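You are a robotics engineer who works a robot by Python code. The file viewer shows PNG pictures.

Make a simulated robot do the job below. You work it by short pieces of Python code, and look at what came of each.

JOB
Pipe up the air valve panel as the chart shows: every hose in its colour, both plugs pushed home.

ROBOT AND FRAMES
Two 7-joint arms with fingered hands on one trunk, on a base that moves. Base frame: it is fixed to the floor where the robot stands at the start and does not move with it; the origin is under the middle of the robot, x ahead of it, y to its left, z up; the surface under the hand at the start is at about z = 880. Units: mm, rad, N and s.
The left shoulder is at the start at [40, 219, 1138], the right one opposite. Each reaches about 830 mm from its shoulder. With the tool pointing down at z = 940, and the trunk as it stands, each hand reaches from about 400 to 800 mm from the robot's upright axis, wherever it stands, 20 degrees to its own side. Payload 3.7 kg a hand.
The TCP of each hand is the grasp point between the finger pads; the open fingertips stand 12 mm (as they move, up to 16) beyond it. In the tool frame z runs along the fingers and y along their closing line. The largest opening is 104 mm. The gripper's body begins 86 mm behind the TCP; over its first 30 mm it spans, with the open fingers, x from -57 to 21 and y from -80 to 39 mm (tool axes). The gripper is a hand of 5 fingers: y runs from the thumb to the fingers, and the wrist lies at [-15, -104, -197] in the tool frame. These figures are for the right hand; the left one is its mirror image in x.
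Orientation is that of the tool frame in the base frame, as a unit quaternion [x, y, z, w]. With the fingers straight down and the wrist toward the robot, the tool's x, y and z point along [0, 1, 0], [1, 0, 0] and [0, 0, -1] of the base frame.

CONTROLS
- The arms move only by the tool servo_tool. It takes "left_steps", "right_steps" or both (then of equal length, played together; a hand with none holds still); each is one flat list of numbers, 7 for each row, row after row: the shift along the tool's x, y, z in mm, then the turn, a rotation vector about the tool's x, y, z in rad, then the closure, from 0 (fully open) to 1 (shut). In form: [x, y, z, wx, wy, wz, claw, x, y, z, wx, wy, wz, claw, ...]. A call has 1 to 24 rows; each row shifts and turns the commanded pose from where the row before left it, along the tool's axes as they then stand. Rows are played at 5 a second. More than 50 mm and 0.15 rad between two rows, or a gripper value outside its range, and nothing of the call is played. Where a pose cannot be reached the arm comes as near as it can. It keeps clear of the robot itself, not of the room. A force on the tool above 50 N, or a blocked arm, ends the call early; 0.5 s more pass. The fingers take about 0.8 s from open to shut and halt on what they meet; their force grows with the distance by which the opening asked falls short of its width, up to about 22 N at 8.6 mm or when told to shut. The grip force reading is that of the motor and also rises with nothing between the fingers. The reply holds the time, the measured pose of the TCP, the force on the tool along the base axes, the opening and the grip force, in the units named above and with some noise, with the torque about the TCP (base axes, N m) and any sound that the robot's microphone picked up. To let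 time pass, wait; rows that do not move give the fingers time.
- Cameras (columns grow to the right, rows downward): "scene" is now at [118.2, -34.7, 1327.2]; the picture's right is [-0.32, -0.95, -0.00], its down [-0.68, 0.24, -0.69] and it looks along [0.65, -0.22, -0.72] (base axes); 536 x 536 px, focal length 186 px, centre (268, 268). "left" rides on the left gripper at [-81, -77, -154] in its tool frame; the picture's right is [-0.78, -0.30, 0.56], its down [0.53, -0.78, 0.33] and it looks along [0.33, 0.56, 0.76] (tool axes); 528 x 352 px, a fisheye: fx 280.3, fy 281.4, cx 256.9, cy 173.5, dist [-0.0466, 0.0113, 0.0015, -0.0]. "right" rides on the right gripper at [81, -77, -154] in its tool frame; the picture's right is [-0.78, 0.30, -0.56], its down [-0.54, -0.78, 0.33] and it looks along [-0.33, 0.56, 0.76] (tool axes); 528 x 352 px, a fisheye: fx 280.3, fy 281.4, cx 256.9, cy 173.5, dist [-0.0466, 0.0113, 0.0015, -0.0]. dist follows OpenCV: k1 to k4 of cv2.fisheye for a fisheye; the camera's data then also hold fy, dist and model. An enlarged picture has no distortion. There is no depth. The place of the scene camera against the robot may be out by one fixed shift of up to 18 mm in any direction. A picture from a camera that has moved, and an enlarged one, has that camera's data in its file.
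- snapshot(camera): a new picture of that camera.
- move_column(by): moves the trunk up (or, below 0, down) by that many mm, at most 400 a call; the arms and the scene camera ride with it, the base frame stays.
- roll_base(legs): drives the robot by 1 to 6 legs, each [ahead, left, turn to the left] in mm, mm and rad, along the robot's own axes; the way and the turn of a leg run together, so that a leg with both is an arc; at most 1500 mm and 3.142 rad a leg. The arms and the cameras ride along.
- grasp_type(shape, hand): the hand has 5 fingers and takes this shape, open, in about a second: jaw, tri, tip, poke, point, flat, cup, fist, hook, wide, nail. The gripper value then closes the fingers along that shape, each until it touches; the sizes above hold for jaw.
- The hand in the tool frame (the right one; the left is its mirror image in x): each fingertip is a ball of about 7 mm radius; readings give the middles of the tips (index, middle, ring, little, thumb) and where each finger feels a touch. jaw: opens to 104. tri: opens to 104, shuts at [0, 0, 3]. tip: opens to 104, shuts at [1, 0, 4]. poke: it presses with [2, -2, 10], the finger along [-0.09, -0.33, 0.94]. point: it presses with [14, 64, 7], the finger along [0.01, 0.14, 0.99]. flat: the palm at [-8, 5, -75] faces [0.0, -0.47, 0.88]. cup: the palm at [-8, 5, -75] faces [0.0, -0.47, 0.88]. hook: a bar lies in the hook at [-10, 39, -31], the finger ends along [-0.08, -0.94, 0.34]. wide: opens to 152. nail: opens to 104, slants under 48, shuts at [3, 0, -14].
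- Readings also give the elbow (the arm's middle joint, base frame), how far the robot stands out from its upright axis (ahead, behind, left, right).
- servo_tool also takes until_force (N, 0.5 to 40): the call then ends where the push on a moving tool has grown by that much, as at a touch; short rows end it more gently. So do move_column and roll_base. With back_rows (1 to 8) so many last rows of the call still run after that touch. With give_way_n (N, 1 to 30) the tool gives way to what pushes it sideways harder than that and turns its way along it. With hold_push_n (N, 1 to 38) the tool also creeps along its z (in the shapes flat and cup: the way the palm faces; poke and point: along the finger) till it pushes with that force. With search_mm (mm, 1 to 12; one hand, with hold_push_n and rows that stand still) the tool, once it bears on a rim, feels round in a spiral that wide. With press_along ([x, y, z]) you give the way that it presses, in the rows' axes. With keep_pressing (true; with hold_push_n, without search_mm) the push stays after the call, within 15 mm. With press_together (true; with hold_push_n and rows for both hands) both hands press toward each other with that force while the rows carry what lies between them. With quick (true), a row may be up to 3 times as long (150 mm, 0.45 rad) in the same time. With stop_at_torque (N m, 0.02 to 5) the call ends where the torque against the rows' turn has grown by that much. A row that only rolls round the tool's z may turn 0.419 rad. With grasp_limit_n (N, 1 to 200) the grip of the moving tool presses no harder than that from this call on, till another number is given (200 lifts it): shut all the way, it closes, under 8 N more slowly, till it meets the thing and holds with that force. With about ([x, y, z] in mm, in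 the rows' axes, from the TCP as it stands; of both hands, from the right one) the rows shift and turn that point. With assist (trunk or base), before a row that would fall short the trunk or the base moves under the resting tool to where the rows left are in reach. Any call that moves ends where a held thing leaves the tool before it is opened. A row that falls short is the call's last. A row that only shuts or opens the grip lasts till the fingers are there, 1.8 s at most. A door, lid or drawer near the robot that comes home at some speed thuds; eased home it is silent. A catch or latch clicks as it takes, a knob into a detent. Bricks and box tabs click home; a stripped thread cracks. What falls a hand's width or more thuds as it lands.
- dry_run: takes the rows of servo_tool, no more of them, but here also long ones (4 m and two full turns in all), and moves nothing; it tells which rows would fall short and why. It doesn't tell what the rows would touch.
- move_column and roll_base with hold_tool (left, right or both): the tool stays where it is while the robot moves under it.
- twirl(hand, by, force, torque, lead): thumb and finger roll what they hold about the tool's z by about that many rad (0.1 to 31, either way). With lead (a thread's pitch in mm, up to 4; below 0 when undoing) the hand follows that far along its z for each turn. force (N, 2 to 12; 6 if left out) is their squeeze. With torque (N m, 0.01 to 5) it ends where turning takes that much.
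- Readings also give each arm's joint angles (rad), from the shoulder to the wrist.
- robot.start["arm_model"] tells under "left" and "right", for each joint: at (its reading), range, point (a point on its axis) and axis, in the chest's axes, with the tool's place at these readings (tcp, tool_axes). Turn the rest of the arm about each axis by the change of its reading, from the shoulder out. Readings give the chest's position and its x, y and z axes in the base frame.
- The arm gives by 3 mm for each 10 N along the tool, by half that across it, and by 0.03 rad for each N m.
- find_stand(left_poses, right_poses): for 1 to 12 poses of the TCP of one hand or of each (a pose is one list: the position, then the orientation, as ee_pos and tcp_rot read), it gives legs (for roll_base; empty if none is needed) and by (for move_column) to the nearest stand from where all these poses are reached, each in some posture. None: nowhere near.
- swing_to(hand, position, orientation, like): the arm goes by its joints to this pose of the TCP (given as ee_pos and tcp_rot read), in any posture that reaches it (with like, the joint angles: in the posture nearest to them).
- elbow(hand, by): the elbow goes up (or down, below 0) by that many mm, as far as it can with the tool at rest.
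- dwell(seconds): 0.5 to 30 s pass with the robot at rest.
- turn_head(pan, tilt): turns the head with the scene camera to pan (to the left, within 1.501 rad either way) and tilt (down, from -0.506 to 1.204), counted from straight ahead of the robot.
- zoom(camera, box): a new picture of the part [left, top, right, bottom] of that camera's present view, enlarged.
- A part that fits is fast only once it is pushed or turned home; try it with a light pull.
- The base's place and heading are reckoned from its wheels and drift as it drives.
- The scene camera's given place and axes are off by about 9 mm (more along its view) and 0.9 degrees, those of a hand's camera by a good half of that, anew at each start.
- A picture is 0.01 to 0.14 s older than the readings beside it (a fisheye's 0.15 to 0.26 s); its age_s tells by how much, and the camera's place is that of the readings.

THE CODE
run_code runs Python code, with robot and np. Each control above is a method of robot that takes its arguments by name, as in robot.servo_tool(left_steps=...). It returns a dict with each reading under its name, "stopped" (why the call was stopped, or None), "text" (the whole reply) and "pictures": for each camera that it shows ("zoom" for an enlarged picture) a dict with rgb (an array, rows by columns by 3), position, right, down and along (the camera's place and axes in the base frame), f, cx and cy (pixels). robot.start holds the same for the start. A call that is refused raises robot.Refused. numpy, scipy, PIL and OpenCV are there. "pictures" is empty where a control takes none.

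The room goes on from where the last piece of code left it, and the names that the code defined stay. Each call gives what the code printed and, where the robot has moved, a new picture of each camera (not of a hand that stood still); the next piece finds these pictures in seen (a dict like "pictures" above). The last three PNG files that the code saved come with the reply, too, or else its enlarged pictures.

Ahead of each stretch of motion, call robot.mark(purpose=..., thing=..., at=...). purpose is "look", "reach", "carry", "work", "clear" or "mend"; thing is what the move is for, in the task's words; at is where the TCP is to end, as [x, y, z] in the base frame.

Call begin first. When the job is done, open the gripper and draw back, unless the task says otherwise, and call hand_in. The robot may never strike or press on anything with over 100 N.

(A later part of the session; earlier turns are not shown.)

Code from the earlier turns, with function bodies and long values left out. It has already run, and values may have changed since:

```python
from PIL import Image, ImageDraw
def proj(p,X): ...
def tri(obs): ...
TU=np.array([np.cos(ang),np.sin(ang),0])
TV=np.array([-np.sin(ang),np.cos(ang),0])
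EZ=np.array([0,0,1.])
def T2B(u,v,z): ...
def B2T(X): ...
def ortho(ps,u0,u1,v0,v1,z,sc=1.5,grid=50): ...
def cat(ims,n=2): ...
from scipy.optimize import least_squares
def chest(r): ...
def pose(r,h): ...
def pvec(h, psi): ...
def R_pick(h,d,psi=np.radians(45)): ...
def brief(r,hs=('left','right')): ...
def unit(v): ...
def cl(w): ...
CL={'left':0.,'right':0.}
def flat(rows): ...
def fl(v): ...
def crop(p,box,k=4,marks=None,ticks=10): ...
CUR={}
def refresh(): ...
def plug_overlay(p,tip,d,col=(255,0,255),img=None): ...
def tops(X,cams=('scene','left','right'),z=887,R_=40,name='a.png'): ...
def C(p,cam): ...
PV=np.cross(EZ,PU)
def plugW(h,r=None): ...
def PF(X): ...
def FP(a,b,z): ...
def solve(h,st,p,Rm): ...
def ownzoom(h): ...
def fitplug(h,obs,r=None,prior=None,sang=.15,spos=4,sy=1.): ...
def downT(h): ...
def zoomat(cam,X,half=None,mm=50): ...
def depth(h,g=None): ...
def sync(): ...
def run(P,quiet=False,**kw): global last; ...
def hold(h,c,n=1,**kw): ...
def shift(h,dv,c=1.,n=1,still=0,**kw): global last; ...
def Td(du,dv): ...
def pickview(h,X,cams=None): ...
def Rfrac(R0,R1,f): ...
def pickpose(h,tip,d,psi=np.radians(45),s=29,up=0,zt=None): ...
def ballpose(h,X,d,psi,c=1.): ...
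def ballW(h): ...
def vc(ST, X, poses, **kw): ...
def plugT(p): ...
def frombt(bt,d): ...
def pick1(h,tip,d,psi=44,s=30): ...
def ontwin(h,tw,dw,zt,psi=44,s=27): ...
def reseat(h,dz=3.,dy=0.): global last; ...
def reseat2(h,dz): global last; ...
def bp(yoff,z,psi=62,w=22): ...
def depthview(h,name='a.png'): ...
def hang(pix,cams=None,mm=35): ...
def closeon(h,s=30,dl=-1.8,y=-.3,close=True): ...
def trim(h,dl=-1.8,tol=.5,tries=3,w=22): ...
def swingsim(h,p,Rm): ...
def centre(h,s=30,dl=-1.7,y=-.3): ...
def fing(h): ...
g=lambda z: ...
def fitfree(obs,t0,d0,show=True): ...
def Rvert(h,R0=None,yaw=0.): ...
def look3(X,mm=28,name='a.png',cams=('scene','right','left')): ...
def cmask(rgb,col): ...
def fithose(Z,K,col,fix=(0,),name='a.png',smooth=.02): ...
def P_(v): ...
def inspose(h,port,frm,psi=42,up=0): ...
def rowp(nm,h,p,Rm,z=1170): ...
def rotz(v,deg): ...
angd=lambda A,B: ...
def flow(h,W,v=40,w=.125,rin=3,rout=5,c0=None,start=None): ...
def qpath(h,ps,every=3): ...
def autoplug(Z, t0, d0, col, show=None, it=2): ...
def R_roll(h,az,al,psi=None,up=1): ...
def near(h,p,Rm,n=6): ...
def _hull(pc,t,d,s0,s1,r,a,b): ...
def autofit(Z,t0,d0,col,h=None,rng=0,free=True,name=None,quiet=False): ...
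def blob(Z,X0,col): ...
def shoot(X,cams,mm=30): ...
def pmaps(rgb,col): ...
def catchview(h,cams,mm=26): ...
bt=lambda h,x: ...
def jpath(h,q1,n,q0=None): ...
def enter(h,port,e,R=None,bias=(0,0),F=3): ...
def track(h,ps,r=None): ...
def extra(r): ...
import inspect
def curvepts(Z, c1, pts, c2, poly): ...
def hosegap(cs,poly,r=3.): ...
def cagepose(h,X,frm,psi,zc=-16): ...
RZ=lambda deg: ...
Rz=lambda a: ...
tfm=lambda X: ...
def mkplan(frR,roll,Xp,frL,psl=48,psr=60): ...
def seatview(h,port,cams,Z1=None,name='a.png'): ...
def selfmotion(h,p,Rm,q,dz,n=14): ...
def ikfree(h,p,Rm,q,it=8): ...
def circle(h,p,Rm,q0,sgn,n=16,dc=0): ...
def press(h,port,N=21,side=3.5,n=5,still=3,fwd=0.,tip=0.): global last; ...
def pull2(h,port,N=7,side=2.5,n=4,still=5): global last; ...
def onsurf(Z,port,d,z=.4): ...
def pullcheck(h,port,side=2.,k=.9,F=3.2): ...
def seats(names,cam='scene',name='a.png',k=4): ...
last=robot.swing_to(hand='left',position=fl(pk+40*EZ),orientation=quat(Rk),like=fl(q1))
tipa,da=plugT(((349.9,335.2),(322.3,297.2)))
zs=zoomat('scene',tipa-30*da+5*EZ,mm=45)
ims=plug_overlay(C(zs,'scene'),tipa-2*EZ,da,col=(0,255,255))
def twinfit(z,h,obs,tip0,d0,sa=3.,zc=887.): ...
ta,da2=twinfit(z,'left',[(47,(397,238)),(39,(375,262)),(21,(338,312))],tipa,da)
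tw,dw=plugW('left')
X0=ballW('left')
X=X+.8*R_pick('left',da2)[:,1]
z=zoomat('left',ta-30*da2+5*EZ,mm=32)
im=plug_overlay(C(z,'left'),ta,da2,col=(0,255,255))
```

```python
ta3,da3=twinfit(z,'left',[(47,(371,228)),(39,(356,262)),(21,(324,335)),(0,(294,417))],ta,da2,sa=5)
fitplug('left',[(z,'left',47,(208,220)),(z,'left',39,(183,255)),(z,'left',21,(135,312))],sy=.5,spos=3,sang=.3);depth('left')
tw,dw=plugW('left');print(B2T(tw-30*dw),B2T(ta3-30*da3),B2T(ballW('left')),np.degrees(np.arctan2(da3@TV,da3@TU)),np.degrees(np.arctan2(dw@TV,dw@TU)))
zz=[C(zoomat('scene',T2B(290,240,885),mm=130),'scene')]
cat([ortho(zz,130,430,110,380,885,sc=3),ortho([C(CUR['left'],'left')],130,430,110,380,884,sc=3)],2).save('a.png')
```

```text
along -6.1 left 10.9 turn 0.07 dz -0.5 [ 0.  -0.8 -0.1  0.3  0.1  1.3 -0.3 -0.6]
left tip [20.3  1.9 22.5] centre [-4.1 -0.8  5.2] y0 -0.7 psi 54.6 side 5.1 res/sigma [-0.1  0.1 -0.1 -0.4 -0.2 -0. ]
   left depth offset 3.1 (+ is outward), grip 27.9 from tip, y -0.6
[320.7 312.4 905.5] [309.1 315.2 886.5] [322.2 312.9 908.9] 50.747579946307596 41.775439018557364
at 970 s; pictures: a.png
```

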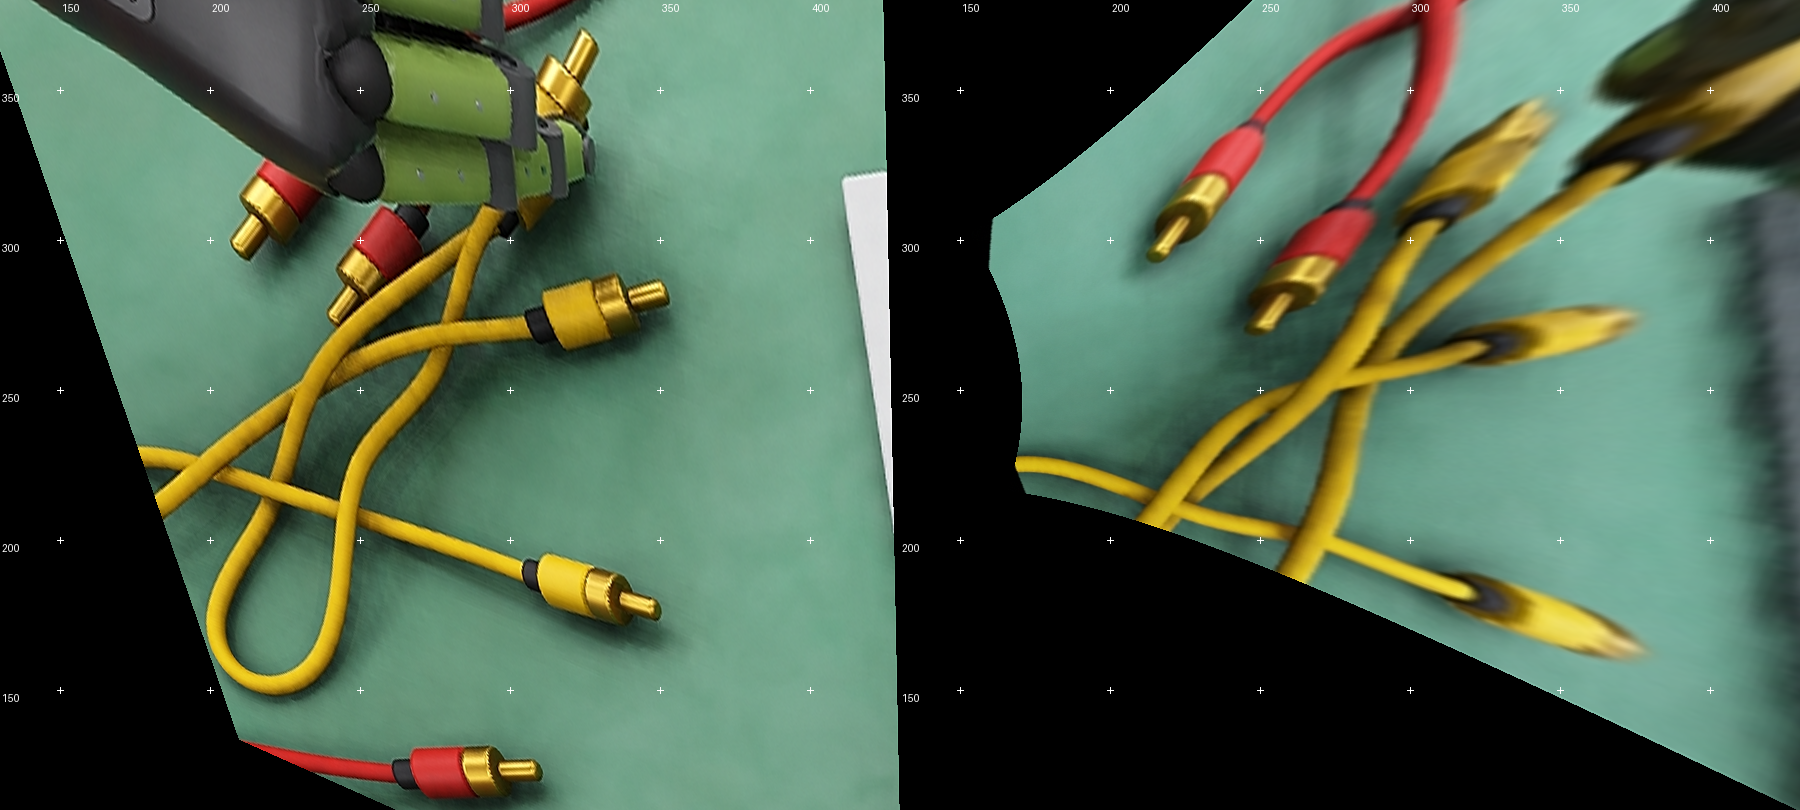

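```python
refresh();X0=ballW('left');X=ta3-28*da3;X[2]=X0[2]-1;dn=Td(np.cos(np.radians(64)),np.sin(np.radians(64)));d0=unit(pose(last,'left')[1]@pvec('left',np.radians(44))*[1,1,0])
X=X+.6*R_pick('left',dn)[:,1]
robot.mark(purpose='work',thing='seat the plug deeper in the pinch',at=fl(X-6*EZ))
run({'left':[ballpose('left',X0+(X-X0)*f,unit(d0+(dn-d0)*f),44) for f in(.33,.67,1.)]+[ballpose('left',X-k*EZ,dn,44) for k in(1.5,3.5,5)]});fing('left');print(B2T(ballW('left')))
refresh();z=zoomat('left',ta3-30*da3+5*EZ,mm=32);im=plug_overlay(C(z,'left'),ta3,da3,col=(0,255,255))
crop(g(dict(z,rgb=np.array(im))),(40,40,480,480),2,ticks=20).save('a.png')
```

```text
left err [0.5 0.3 0.4] rot 0.006
  left tips [-1.4, 11.4, 5.4]  [-0.4, -12.9, 3.2] touch [[-1.6, 5.8, 5.1], None, None, None, [-1.3, -7.3, 5.1]] w 4.6 ff 2.8 F [0.8, -0.5, 4.0]
[311.4 316.9 903.3]
at 977 s; pictures: scene, left, a.png
```

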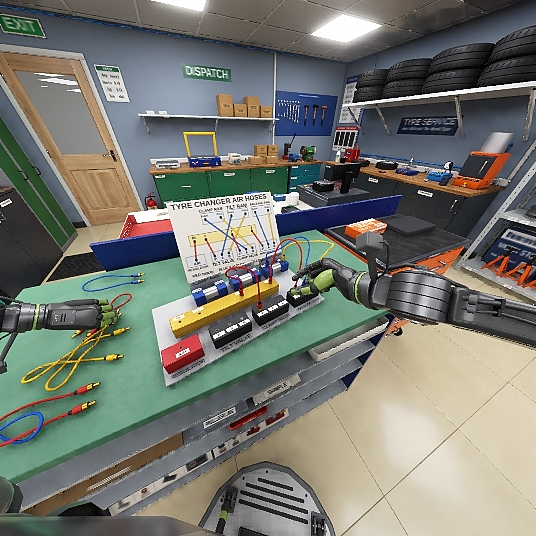

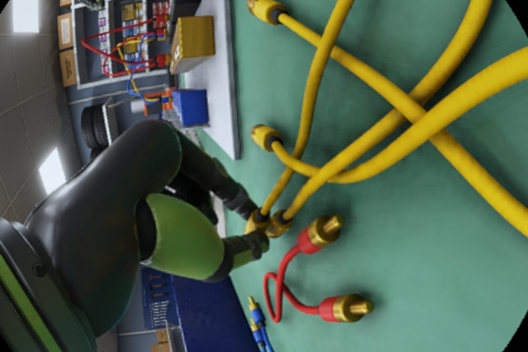

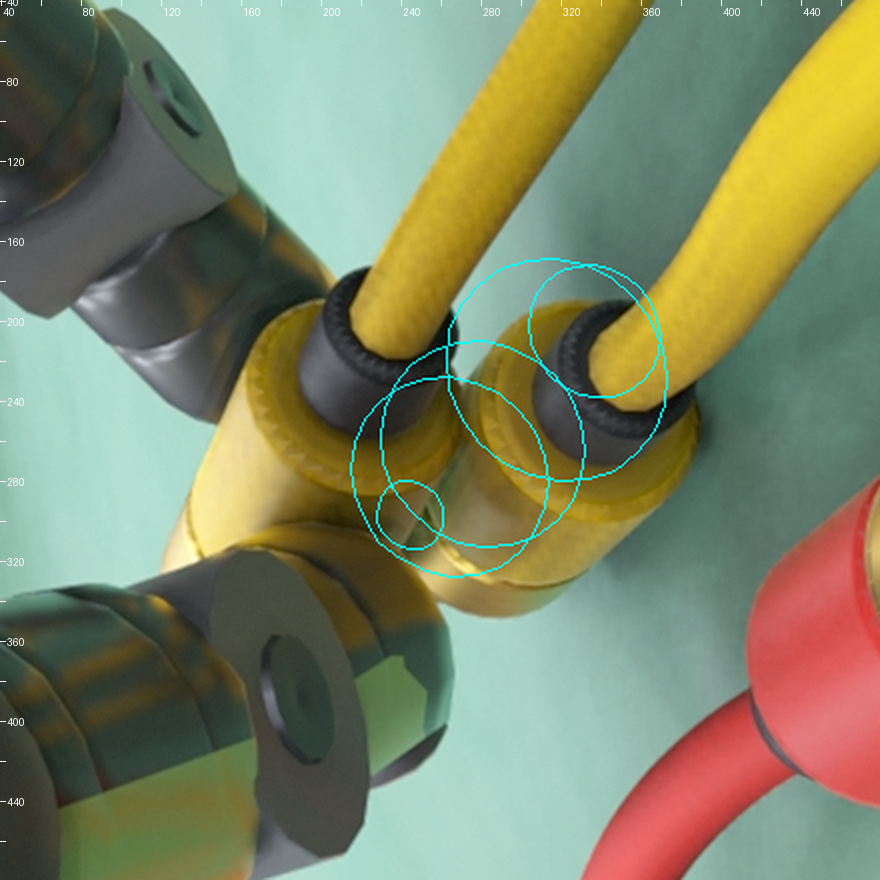

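```python
Rm=pose(last,'left')[1]
hold('left',cl(14.5),n=1);fing('left')
X=ballW('left');shift('left',(899.6-X[2]+1.5)*EZ-1.5*Rm[:,1],c=cl(14.5),n=2,still=1);fing('left');print(B2T(ballW('left')))
z=depthview('left')
```

```text
left tips [-0.9, 14.6, 3.7]  [-0.5, -16.2, 3.4] touch None w 15.1 ff 0.1 F [-0.6, 0.2, -0.1]
  left tips [0.6, 14.6, 3.1]  [-0.5, -16.2, 3.4] touch None w 14.5 ff 0.1 F [0.7, 0.0, 0.6]
[309.6 318.2 903.2]
at 979 s; pictures: scene, left, a.png
```

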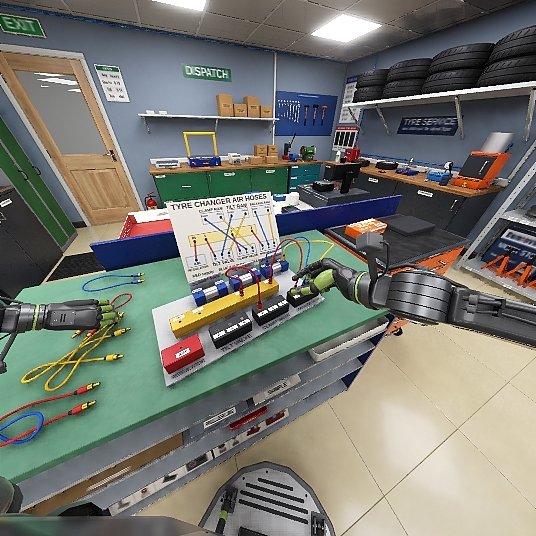

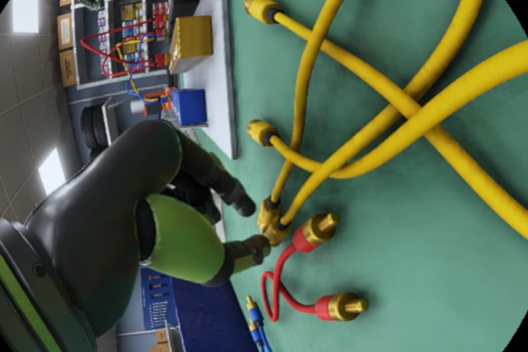

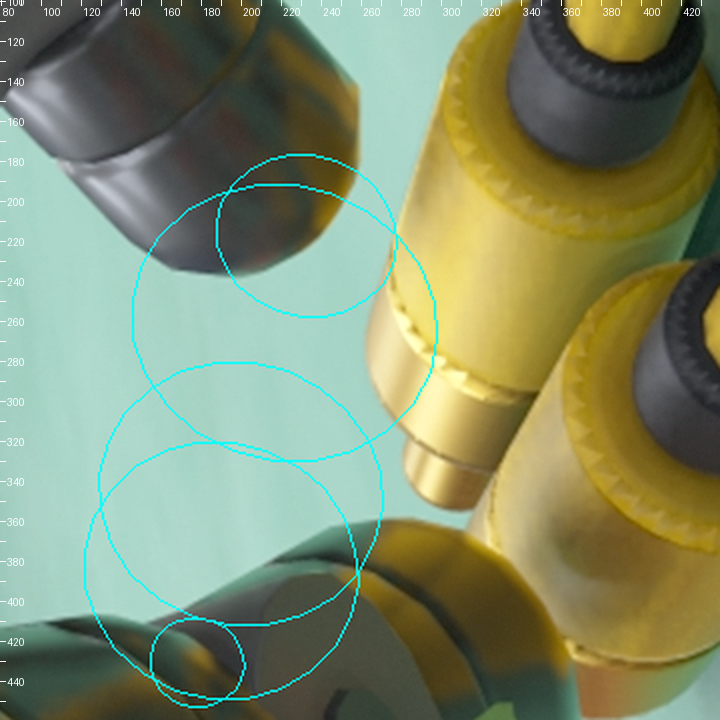

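```python
import types
fs=[k for k,v in globals().items() if isinstance(v,types.FunctionType)]
print(fs)
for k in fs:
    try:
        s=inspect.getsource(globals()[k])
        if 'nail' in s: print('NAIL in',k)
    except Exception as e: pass
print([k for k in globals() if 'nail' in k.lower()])
refresh()
zz=[C(zoomat('scene',T2B(290,240,885),mm=130),'scene')]
cat([ortho(zz,130,430,110,380,885,sc=3),ortho([C(CUR['left'],'left')],130,430,110,380,885,sc=3)],2).save('a.png')
```

```text
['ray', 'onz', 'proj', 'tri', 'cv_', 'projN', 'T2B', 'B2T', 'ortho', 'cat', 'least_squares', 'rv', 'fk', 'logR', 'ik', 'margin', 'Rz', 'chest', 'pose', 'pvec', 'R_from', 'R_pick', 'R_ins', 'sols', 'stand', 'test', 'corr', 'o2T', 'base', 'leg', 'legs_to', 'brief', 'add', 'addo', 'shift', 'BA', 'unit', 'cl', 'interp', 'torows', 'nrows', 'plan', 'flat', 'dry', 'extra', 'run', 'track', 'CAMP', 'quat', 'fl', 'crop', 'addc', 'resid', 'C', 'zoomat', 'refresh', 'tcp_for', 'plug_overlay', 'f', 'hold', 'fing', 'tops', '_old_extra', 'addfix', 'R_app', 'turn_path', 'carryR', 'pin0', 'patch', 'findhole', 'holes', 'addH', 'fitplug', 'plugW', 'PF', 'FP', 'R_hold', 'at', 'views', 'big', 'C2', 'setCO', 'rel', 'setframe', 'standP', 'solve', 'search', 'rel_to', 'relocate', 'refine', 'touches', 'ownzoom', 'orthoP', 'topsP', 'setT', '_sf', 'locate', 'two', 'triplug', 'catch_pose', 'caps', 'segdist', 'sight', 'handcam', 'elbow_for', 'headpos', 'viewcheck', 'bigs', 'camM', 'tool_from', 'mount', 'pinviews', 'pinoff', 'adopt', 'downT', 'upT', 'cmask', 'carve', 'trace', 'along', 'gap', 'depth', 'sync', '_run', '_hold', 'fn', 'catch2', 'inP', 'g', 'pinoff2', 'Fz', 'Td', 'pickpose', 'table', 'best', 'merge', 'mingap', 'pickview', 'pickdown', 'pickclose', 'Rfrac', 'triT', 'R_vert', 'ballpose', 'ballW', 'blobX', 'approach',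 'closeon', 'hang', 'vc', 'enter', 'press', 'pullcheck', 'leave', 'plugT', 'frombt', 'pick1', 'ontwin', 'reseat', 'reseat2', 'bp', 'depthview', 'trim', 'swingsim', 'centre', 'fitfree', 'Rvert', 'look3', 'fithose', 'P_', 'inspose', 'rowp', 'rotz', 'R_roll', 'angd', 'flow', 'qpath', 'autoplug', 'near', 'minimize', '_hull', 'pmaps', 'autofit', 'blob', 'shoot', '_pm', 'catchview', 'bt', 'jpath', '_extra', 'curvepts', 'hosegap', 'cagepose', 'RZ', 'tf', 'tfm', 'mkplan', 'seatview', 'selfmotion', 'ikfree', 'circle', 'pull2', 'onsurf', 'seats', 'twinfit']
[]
at 979 s; pictures: a.png
```

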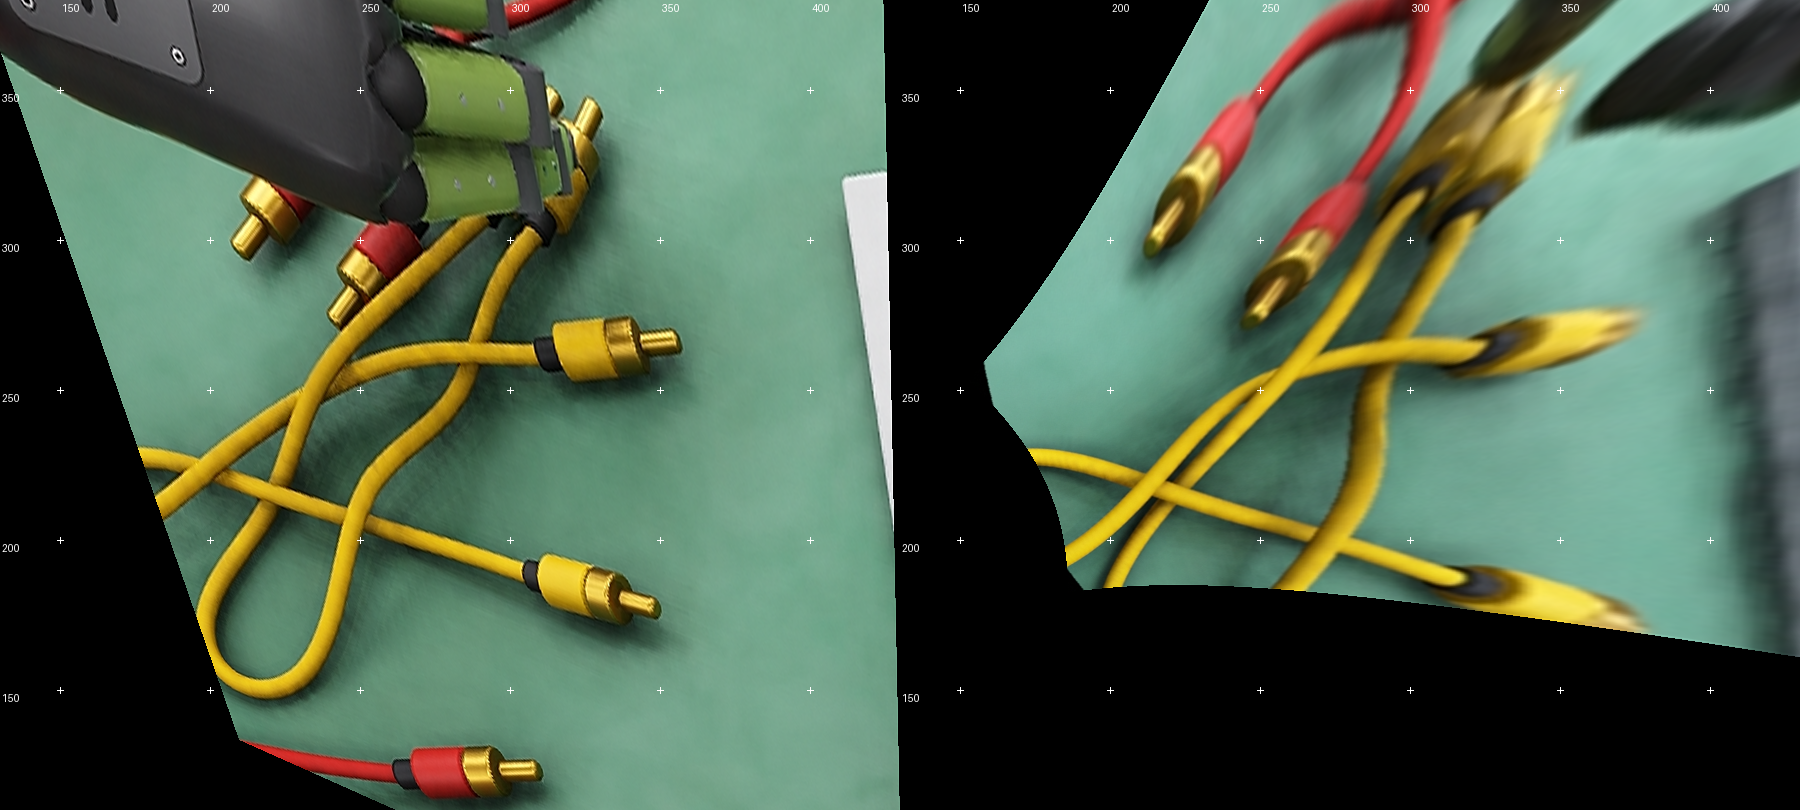

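```python
c,Cm=chest(last);st=(c,Cm)
tA,dA=plugT(((357,262),(310,258)));tB,dB=plugT(((350,174),(305,186)))
for nm,(t_,d_) in {'A':(tA,dA),'B':(tB,dB)}.items():
    for ps in(44,55,70,90):
        p_,R_=pickpose('left',t_,d_,np.radians(ps),s=29,zt=881.5);m,q=near('left',p_,R_);m2,q2=solve('left',st,p_,R_)
        print(nm,ps,'near %.2f'%m,np.round(q,1),'solve %.2f'%m2,None if q2 is None else np.round(q2,1))
X=FP(-52,185,893);Rm=R_pick('left',PV,np.radians(44));print(B2T(X),near('left',X,Rm))
zz=[C(zoomat('scene',FP(-40,150,886),mm=110),'scene')]
Image.fromarray(zz[0]['rgb']).resize((1000,1000)).save('a.png')
```

```text
A 44 near 0.13 [ 0.7  1.3 -0.9  0.9 -0.8  1.9 -0.1] solve -0.17 [ 0.6  1.3 -0.7  0.9 -0.9  1.9 -0. ]
A 55 near 0.13 [ 0.7  1.3 -0.9  1.  -0.9  1.9  0.1] solve 0.06 [ 0.5  1.3 -0.5  1.   2.1 -2.  -2.9]
A 70 near 0.07 [ 0.8  1.3 -0.8  1.1 -1.2  1.9  0.4] solve 0.05 [ 0.7  1.3 -0.7  1.1  1.9 -2.  -2.7]
A 90 near -1.00 [ 1.   1.2 -1.1  1.1 -1.4  2.   0.7] solve 0.01 [ 1.8  1.2 -2.3  1.1 -0.9  1.7  0.5]
B 44 near 0.10 [ 0.6  1.5 -1.   1.2 -0.8  1.9 -0.2] solve -0.21 [ 0.2  1.4 -0.5  1.2 -0.9  2.  -0.2]
B 55 near 0.14 [ 0.6  1.5 -0.9  1.4 -0.9  1.9 -0. ] solve -0.11 [ 0.6  1.5 -0.9  1.4 -0.9  1.9 -0. ]
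B 70 near 0.12 [ 0.6  1.5 -0.8  1.5 -1.1  1.9  0.3] solve 0.11 [ 0.5  1.5 -0.7  1.5  2.  -1.9 -2.9]
B 90 near -1.00 [ 0.7  1.4 -0.8  1.6 -1.4  2.   0.6] solve 0.05 [ 1.2 -0.1  1.4  1.6 -1.8 -2.   1.9]
[419.8 283.  893. ] (np.float64(0.3792971860675016), array([ 1.2,  1.7, -1.8,  2.1,  0.1, -0.4,  0.4]))
at 979 s; pictures: a.png
```

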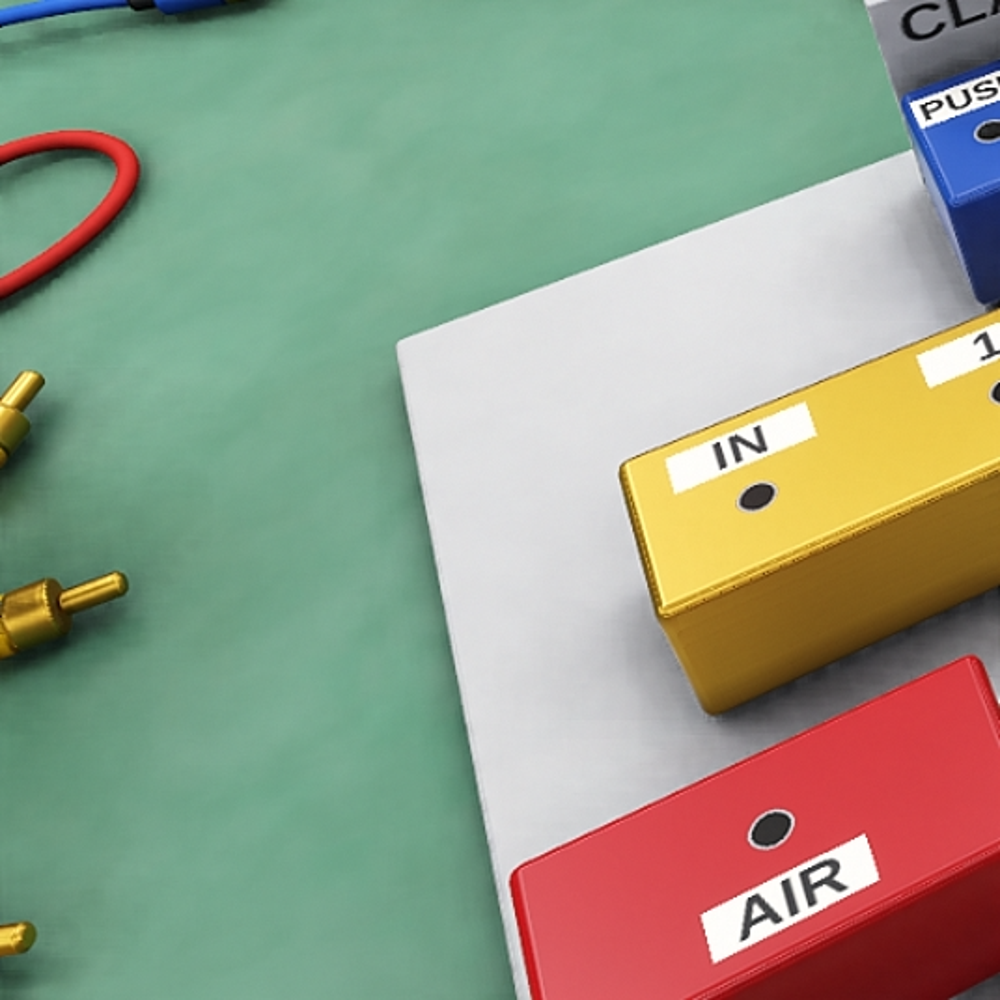

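```python
Xc=FP(-55,222,886);Z={c_:zoomat(c_,Xc,mm=30) for c_ in('scene','left')}
cat([crop(g(z),(60,60,460,460),2,ticks=20) for z in Z.values()],2).save('a.png')
```

```text
at 979 s; pictures: a.png
```

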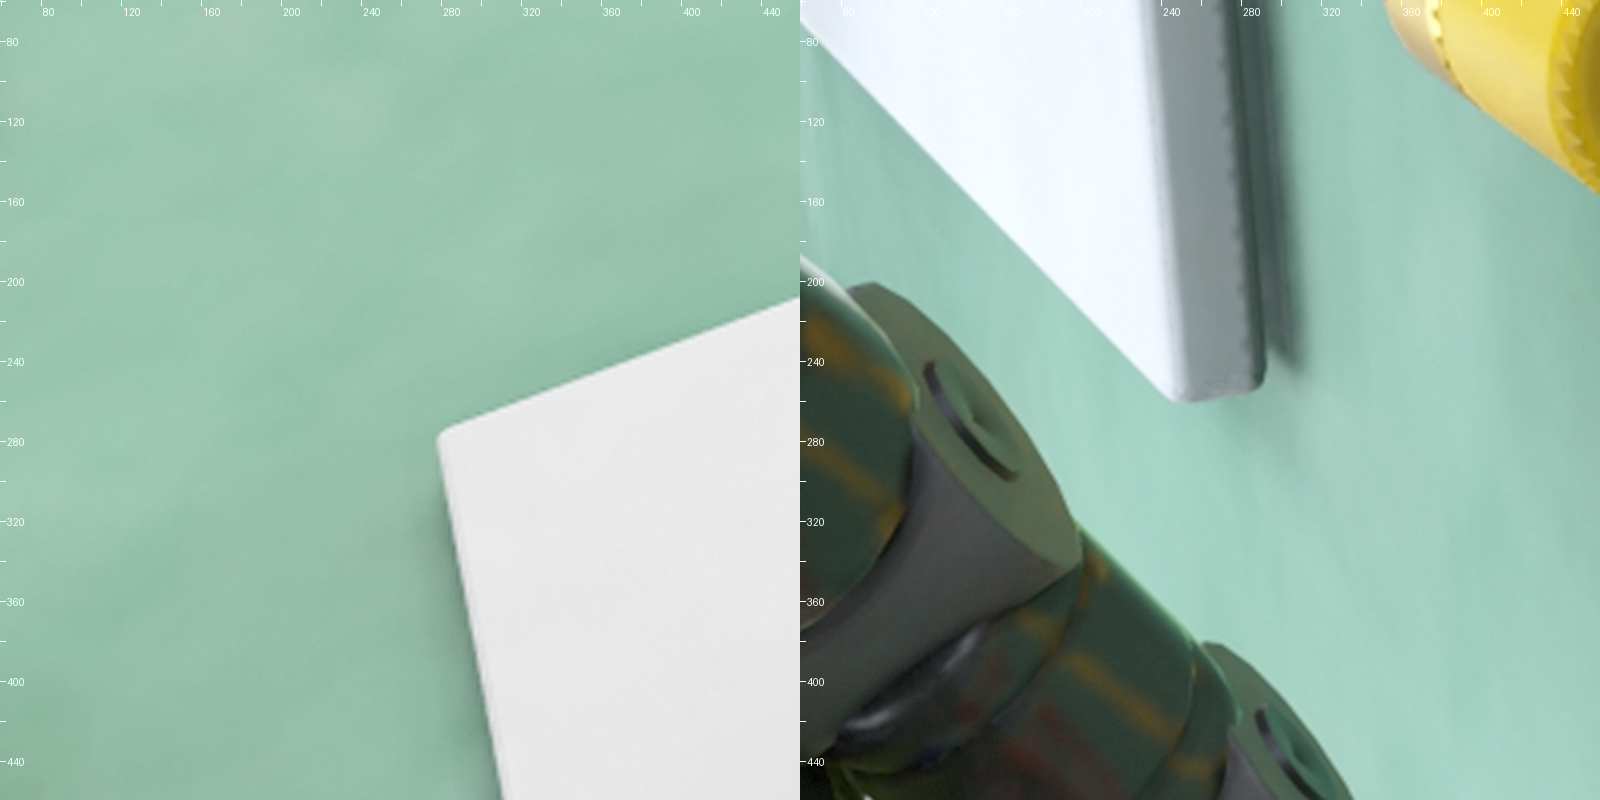

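```python
X,e=tri([(C(Z['scene'],'scene'),277,276),(C(Z['left'],'left'),245,261)]);print(PF(X),B2T(X),e)
pc=C(Z['left'],'left');print([proj(pc,X-k*EZ).round() for k in(0,6,8,10,12)])
```

```text
[-55.  219.6 889.3] [411.8 316.7 889.3] [0.7, 0.7]
[array([248., 257.]), array([290., 251.]), array([303., 249.]), array([317., 246.]), array([330., 244.])]
at 979 s; pictures: none, as the robot has not moved
```

```python
p_,R_=pickpose('left',tA,dA,np.radians(50),s=29,zt=881.5);pL,RL=pose(last,'left')
P={'left':flow('left',[(pL+22*EZ,Rfrac(RL,R_,.1),cl(24)),(p_+42*EZ,R_,cl(40))],v=20,w=.125)};track('left',P['left']+[(p_,R_,0)])
robot.mark(purpose='reach',thing='free plug of a yellow hose',at=fl(p_))
run(P)
last=robot.grasp_type(shape='nail',hand='left');CL['left']=0.;sync();print(extra(last),last['left_fingertips'],last['left_grip_width'])
hold('left',cl(24),n=1,grasp_limit_n=200);print(last['left_fingertips'],last['left_grip_width']);brief(last,('left',))
z=ownzoom('left');z2=zoomat('scene',ballW('left'),mm=50);z3=zoomat('right',ballW('left'),mm=60)
cat([g(z),g(z2),g(z3)],3).save('b.png');pickview('left',tA-28*dA)
```

```text
track left end [ 0.7   1.34 -0.86  0.97 -0.88  1.88  0.06] min margin 0.08 maxerr 0.0 elbow over table z 1117
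   left err [-0.5 -0.6 -0.7] rot 0.004
[] [[0.4, 57.8, 1.9], [8.3, -3.1, -46.6], [24.8, -6.9, -56.1], [35.9, -8.3, -61.8], [-1.2, -58.6, 1.3]] 90.9
[[-3.3, 18.1, -14.3], [9.6, -4.4, -47.3], [24.8, -6.9, -56.1], [35.9, -8.3, -61.8], [-1.7, -20.1, -15.7]] 24.4
t 986.8 stopped None base T [ 542.9 -320.9] hd 54.8 chest z 1175.9
  left T [325.8 259.2 934.2] F [0.6, 0.9, 0.2] w 24.4 ff 0.0 q [ 0.74  1.39 -0.81  1.03 -0.86  1.93  0.14]
index [315.7 240.2 943.1] thumb [312.7 278.3 945. ]
at 987 s; pictures: scene, left, b.png, a.png
```

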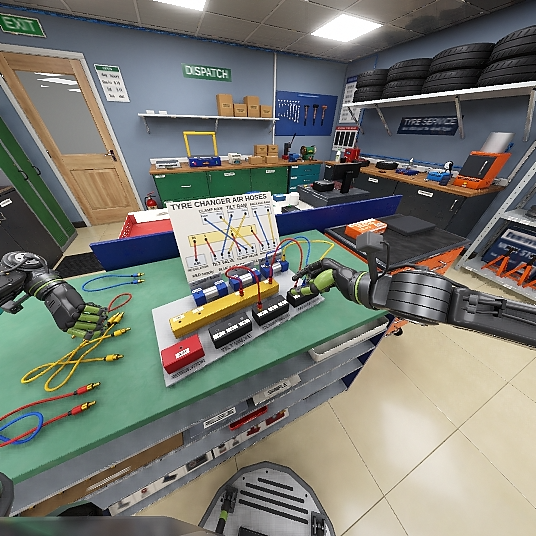

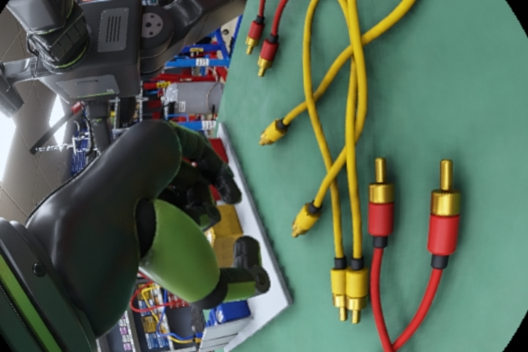

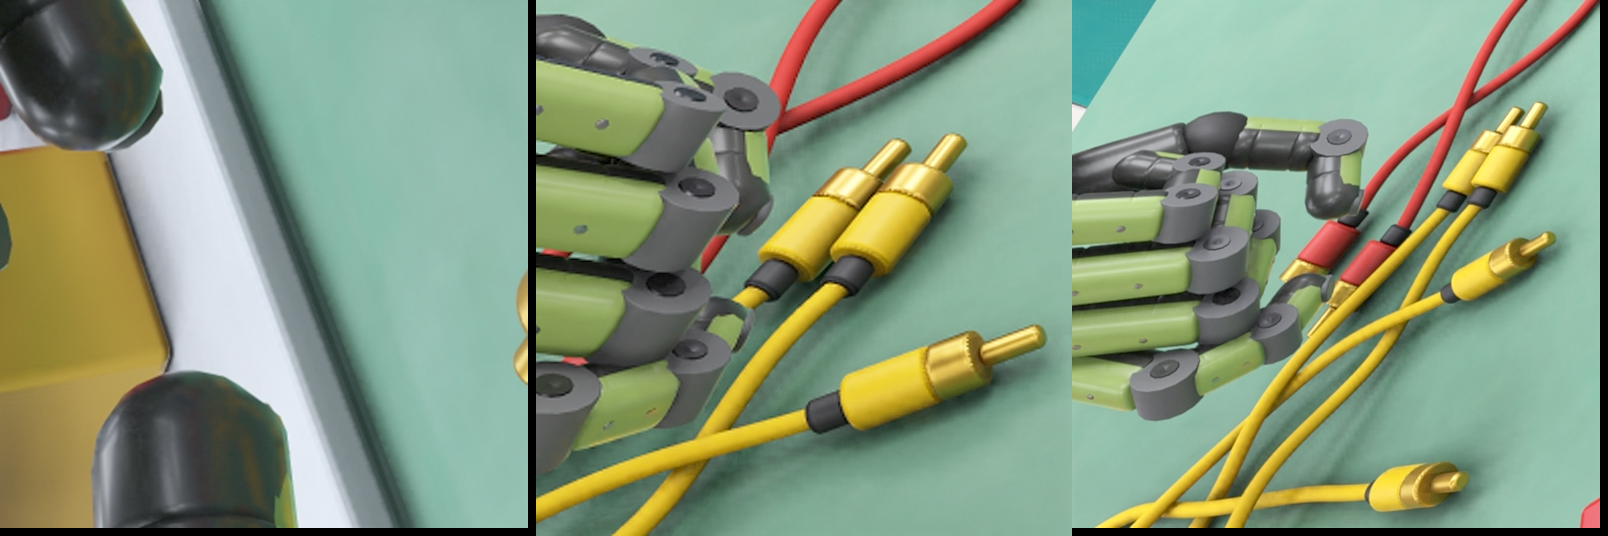

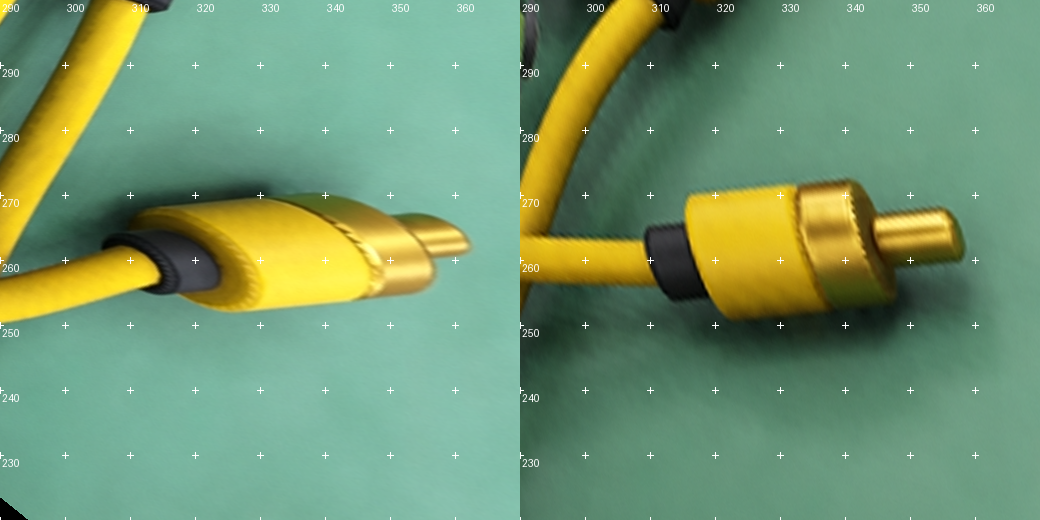

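```python
GN=np.array([-2.5,-1.,-15.])
def nailW(h='left'):
    p,Rm=pose(last,h);ft=np.array(last[h+'_fingertips']);return p+Rm@((ft[0]+ft[4])/2)
tA,dA=plugT(((357.8,263.8),(311,259.7)));R_=R_pick('left',dA,np.radians(50));X=tA-26.5*dA
npz=lambda z,w:(X*[1,1,0]+z*EZ-R_@GN,R_,cl(w))
P={'left':flow('left',[npz(915,24),npz(897,24)],v=14,rin=2,rout=2)};track('left',P['left']+[npz(886,24)])
robot.mark(purpose='reach',thing='free plug of a yellow hose',at=fl(npz(888,24)[0]))
run(P)
run({'left':[npz(z_,24) for z_ in(894,892,890,888.5,887,885.5,884)]},until_force=2,quiet=True);fing('left');print(B2T(nailW()),B2T(X))
refresh();z=zoomat('left',X,mm=30);z2=zoomat('scene',X,mm=50);z3=zoomat('right',X,mm=50)
cat([g(z),g(z2),g(z3)],3).save('b.png')
```

```text
track left end [ 0.71  1.31 -0.89  0.97 -0.88  1.83  0.07] min margin 0.08 maxerr 0.0 elbow over table z 1109
   left err [ 0.1 -0.7 -1.3] rot 0.009
  >> ["stopped in row 7 (left hand): the force on the tool changed by as much as was asked; the commanded pose now lies on the row's line, as far along as the tool got"]
  left tips [-2.7, 18.8, -13.8]  [-1.7, -20.1, -15.7] touch [[-5.7, 15.4, -7.3], None, None, None, None] w 24.1 ff 0.1 F [-0.5, 0.1, 1.5]
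[331.4 262.7 888.5] [331.4 261.5 889. ]
at 990 s; pictures: scene, left, b.png
```

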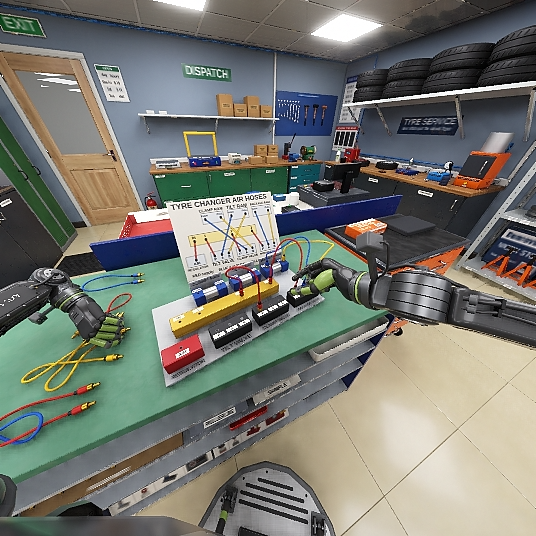

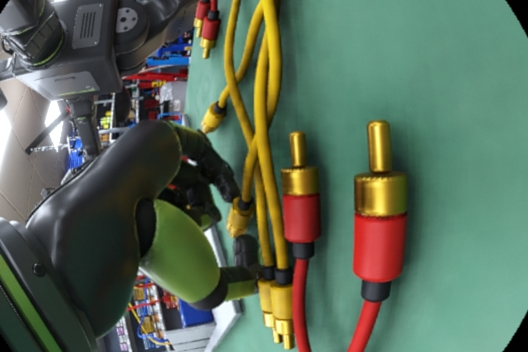

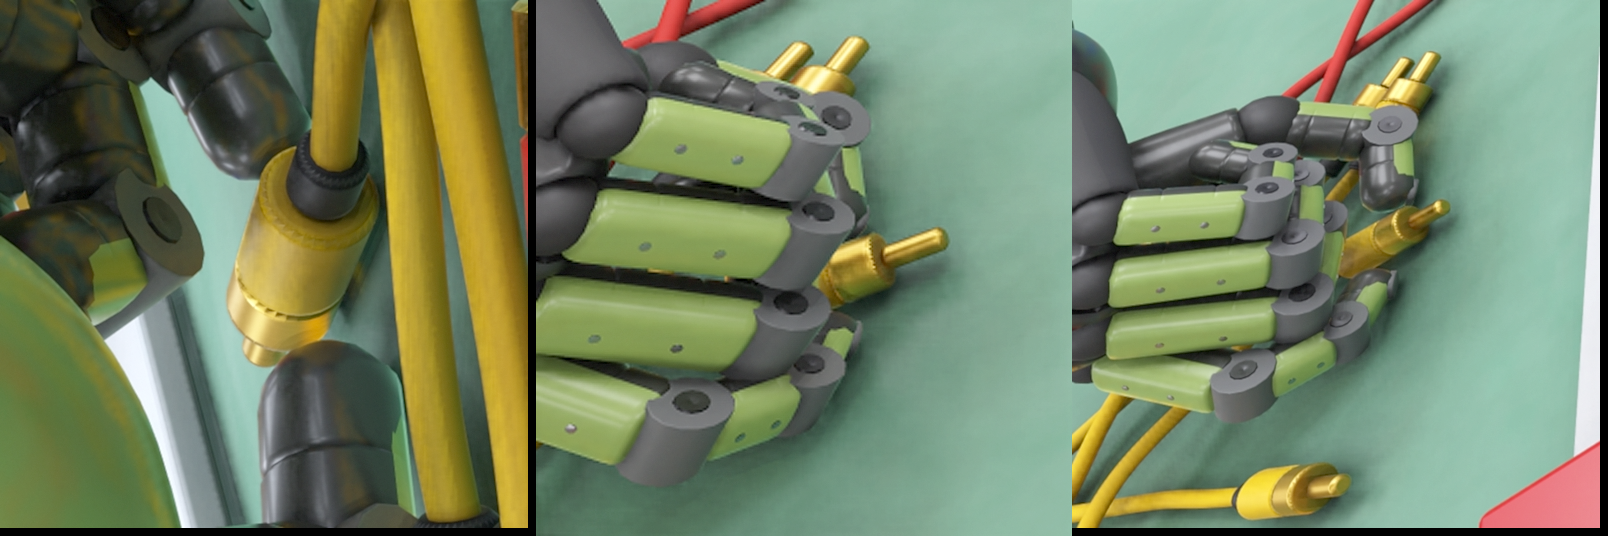

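```python
last=robot.servo_tool(left_steps=flat([[0,0,0,0,0,0,cl(24)]]*2+[[0,0,0,0,0,0,1.]]*4),hold_push_n=3,press_along=downT('left'),grasp_limit_n=5);CL['left']=1.;print(extra(last));sync();fing('left');print(B2T(nailW()))
def nailview(name='b.png'):
    refresh();X=nailW();z=zoomat('left',X,mm=26);z2=zoomat('scene',X,mm=40);z3=zoomat('right',X,mm=40)
    cat([crop(g(q),(0,0,520,520),1,ticks=20) for q in(z,z2,z3)],3).save(name);return {'left':z,'scene':z2,'right':z3}
Z=nailview()
```

```text
[]
  left tips [-4.0, 12.1, -15.3]  [-3.1, -13.2, -16.2] touch [[-4.7, 6.5, -10.8], None, None, None, [-3.3, -7.4, -15.7]] w 12.0 ff 4.6 F [1.0, -0.2, 2.7]
[329.5 262.3 888.5]
at 992 s; pictures: scene, left, b.png
```

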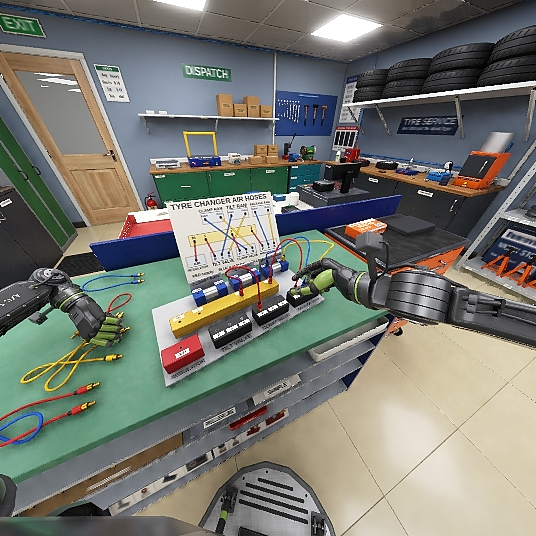

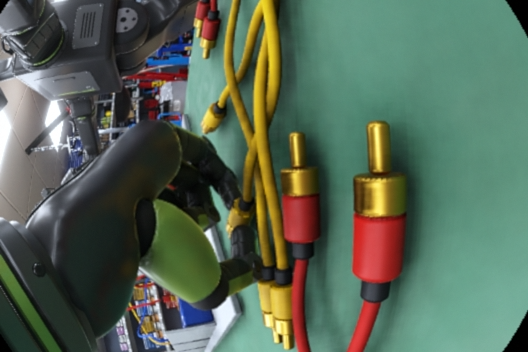

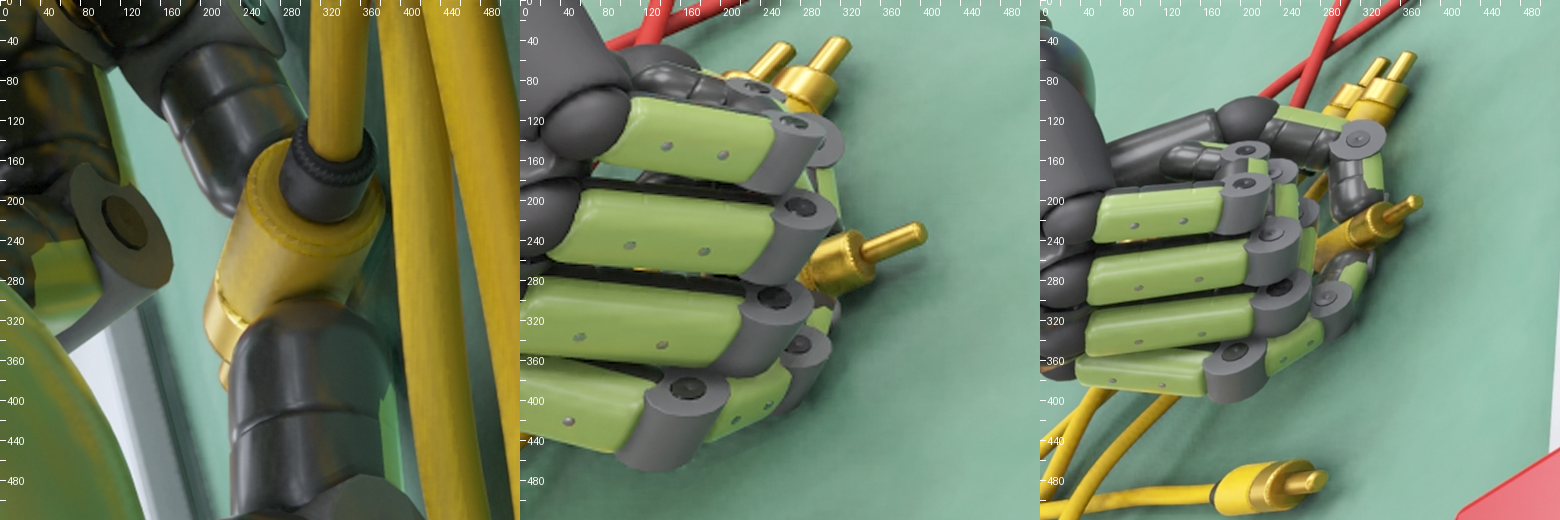

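```python
robot.mark(purpose='carry',thing='yellow hose off the table',at=fl(pose(last,'left')[0]+16*EZ))
shift('left',19*EZ,n=3,still=0);fing('left');print(B2T(nailW()))
Z=nailview()
```

```text
>> ['stopped in row 3 (left hand): the held thing left the tool; the commanded pose is now the measured one']
  left tips [-4.6, 5.1, -12.6]  [-2.4, -9.5, -14.7] touch [[-4.9, -0.2, -10.1], None, None, None, None] w 0.1 ff 0.0 F [-0.8, 0.6, -0.3]
[331.  263.2 901.5]
at 994 s; pictures: scene, left, b.png
```

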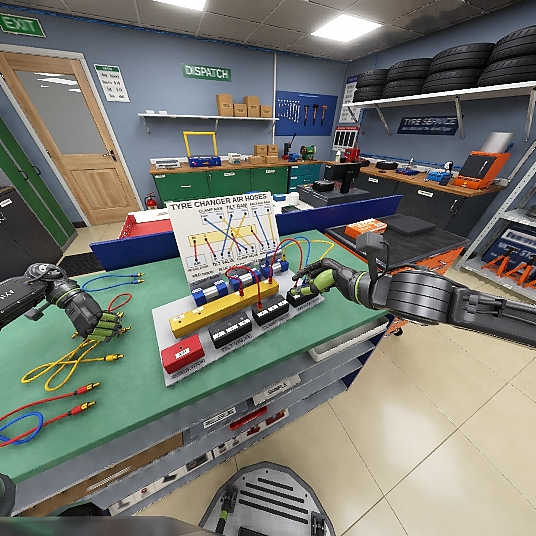

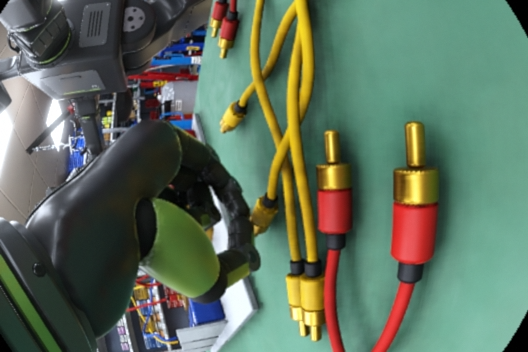

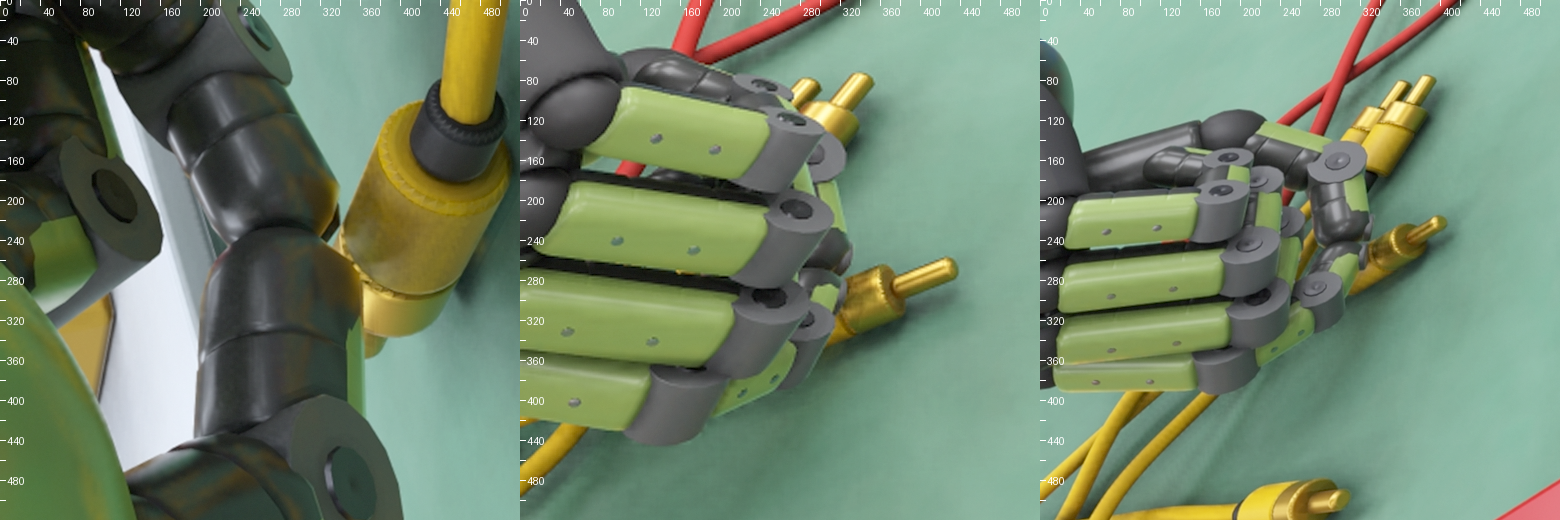

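```python
tops(tA-26*dA,cams=('scene','left'),name='b.png')
p_,R_=pickpose('left',tA,dA,np.radians(44),s=29,zt=881.5)
robot.mark(purpose='mend',thing='free plug of a yellow hose',at=fl(p_))
run({'left':flow('left',[(p_+24*EZ,R_,cl(24))],v=14,rin=1,rout=2,c0=cl(10))},grasp_limit_n=200)
last=robot.grasp_type(shape='tip',hand='left');CL['left']=0.;sync();print(extra(last));fing('left')
pickview('left',tA-28*dA)
```

```text
left err [-0.2 -0.2  0.1] rot 0.005
[]
  left tips [-0.6, 55.4, 2.9]  [-1.5, -58.8, 2.1] touch None w 96.9 ff 0.0 F [-0.2, 0.0, 0.3]
index [332.5 205.9 913.9] thumb [321.3 319.6 914.2]
at 996 s; pictures: scene, left, b.png, a.png
```

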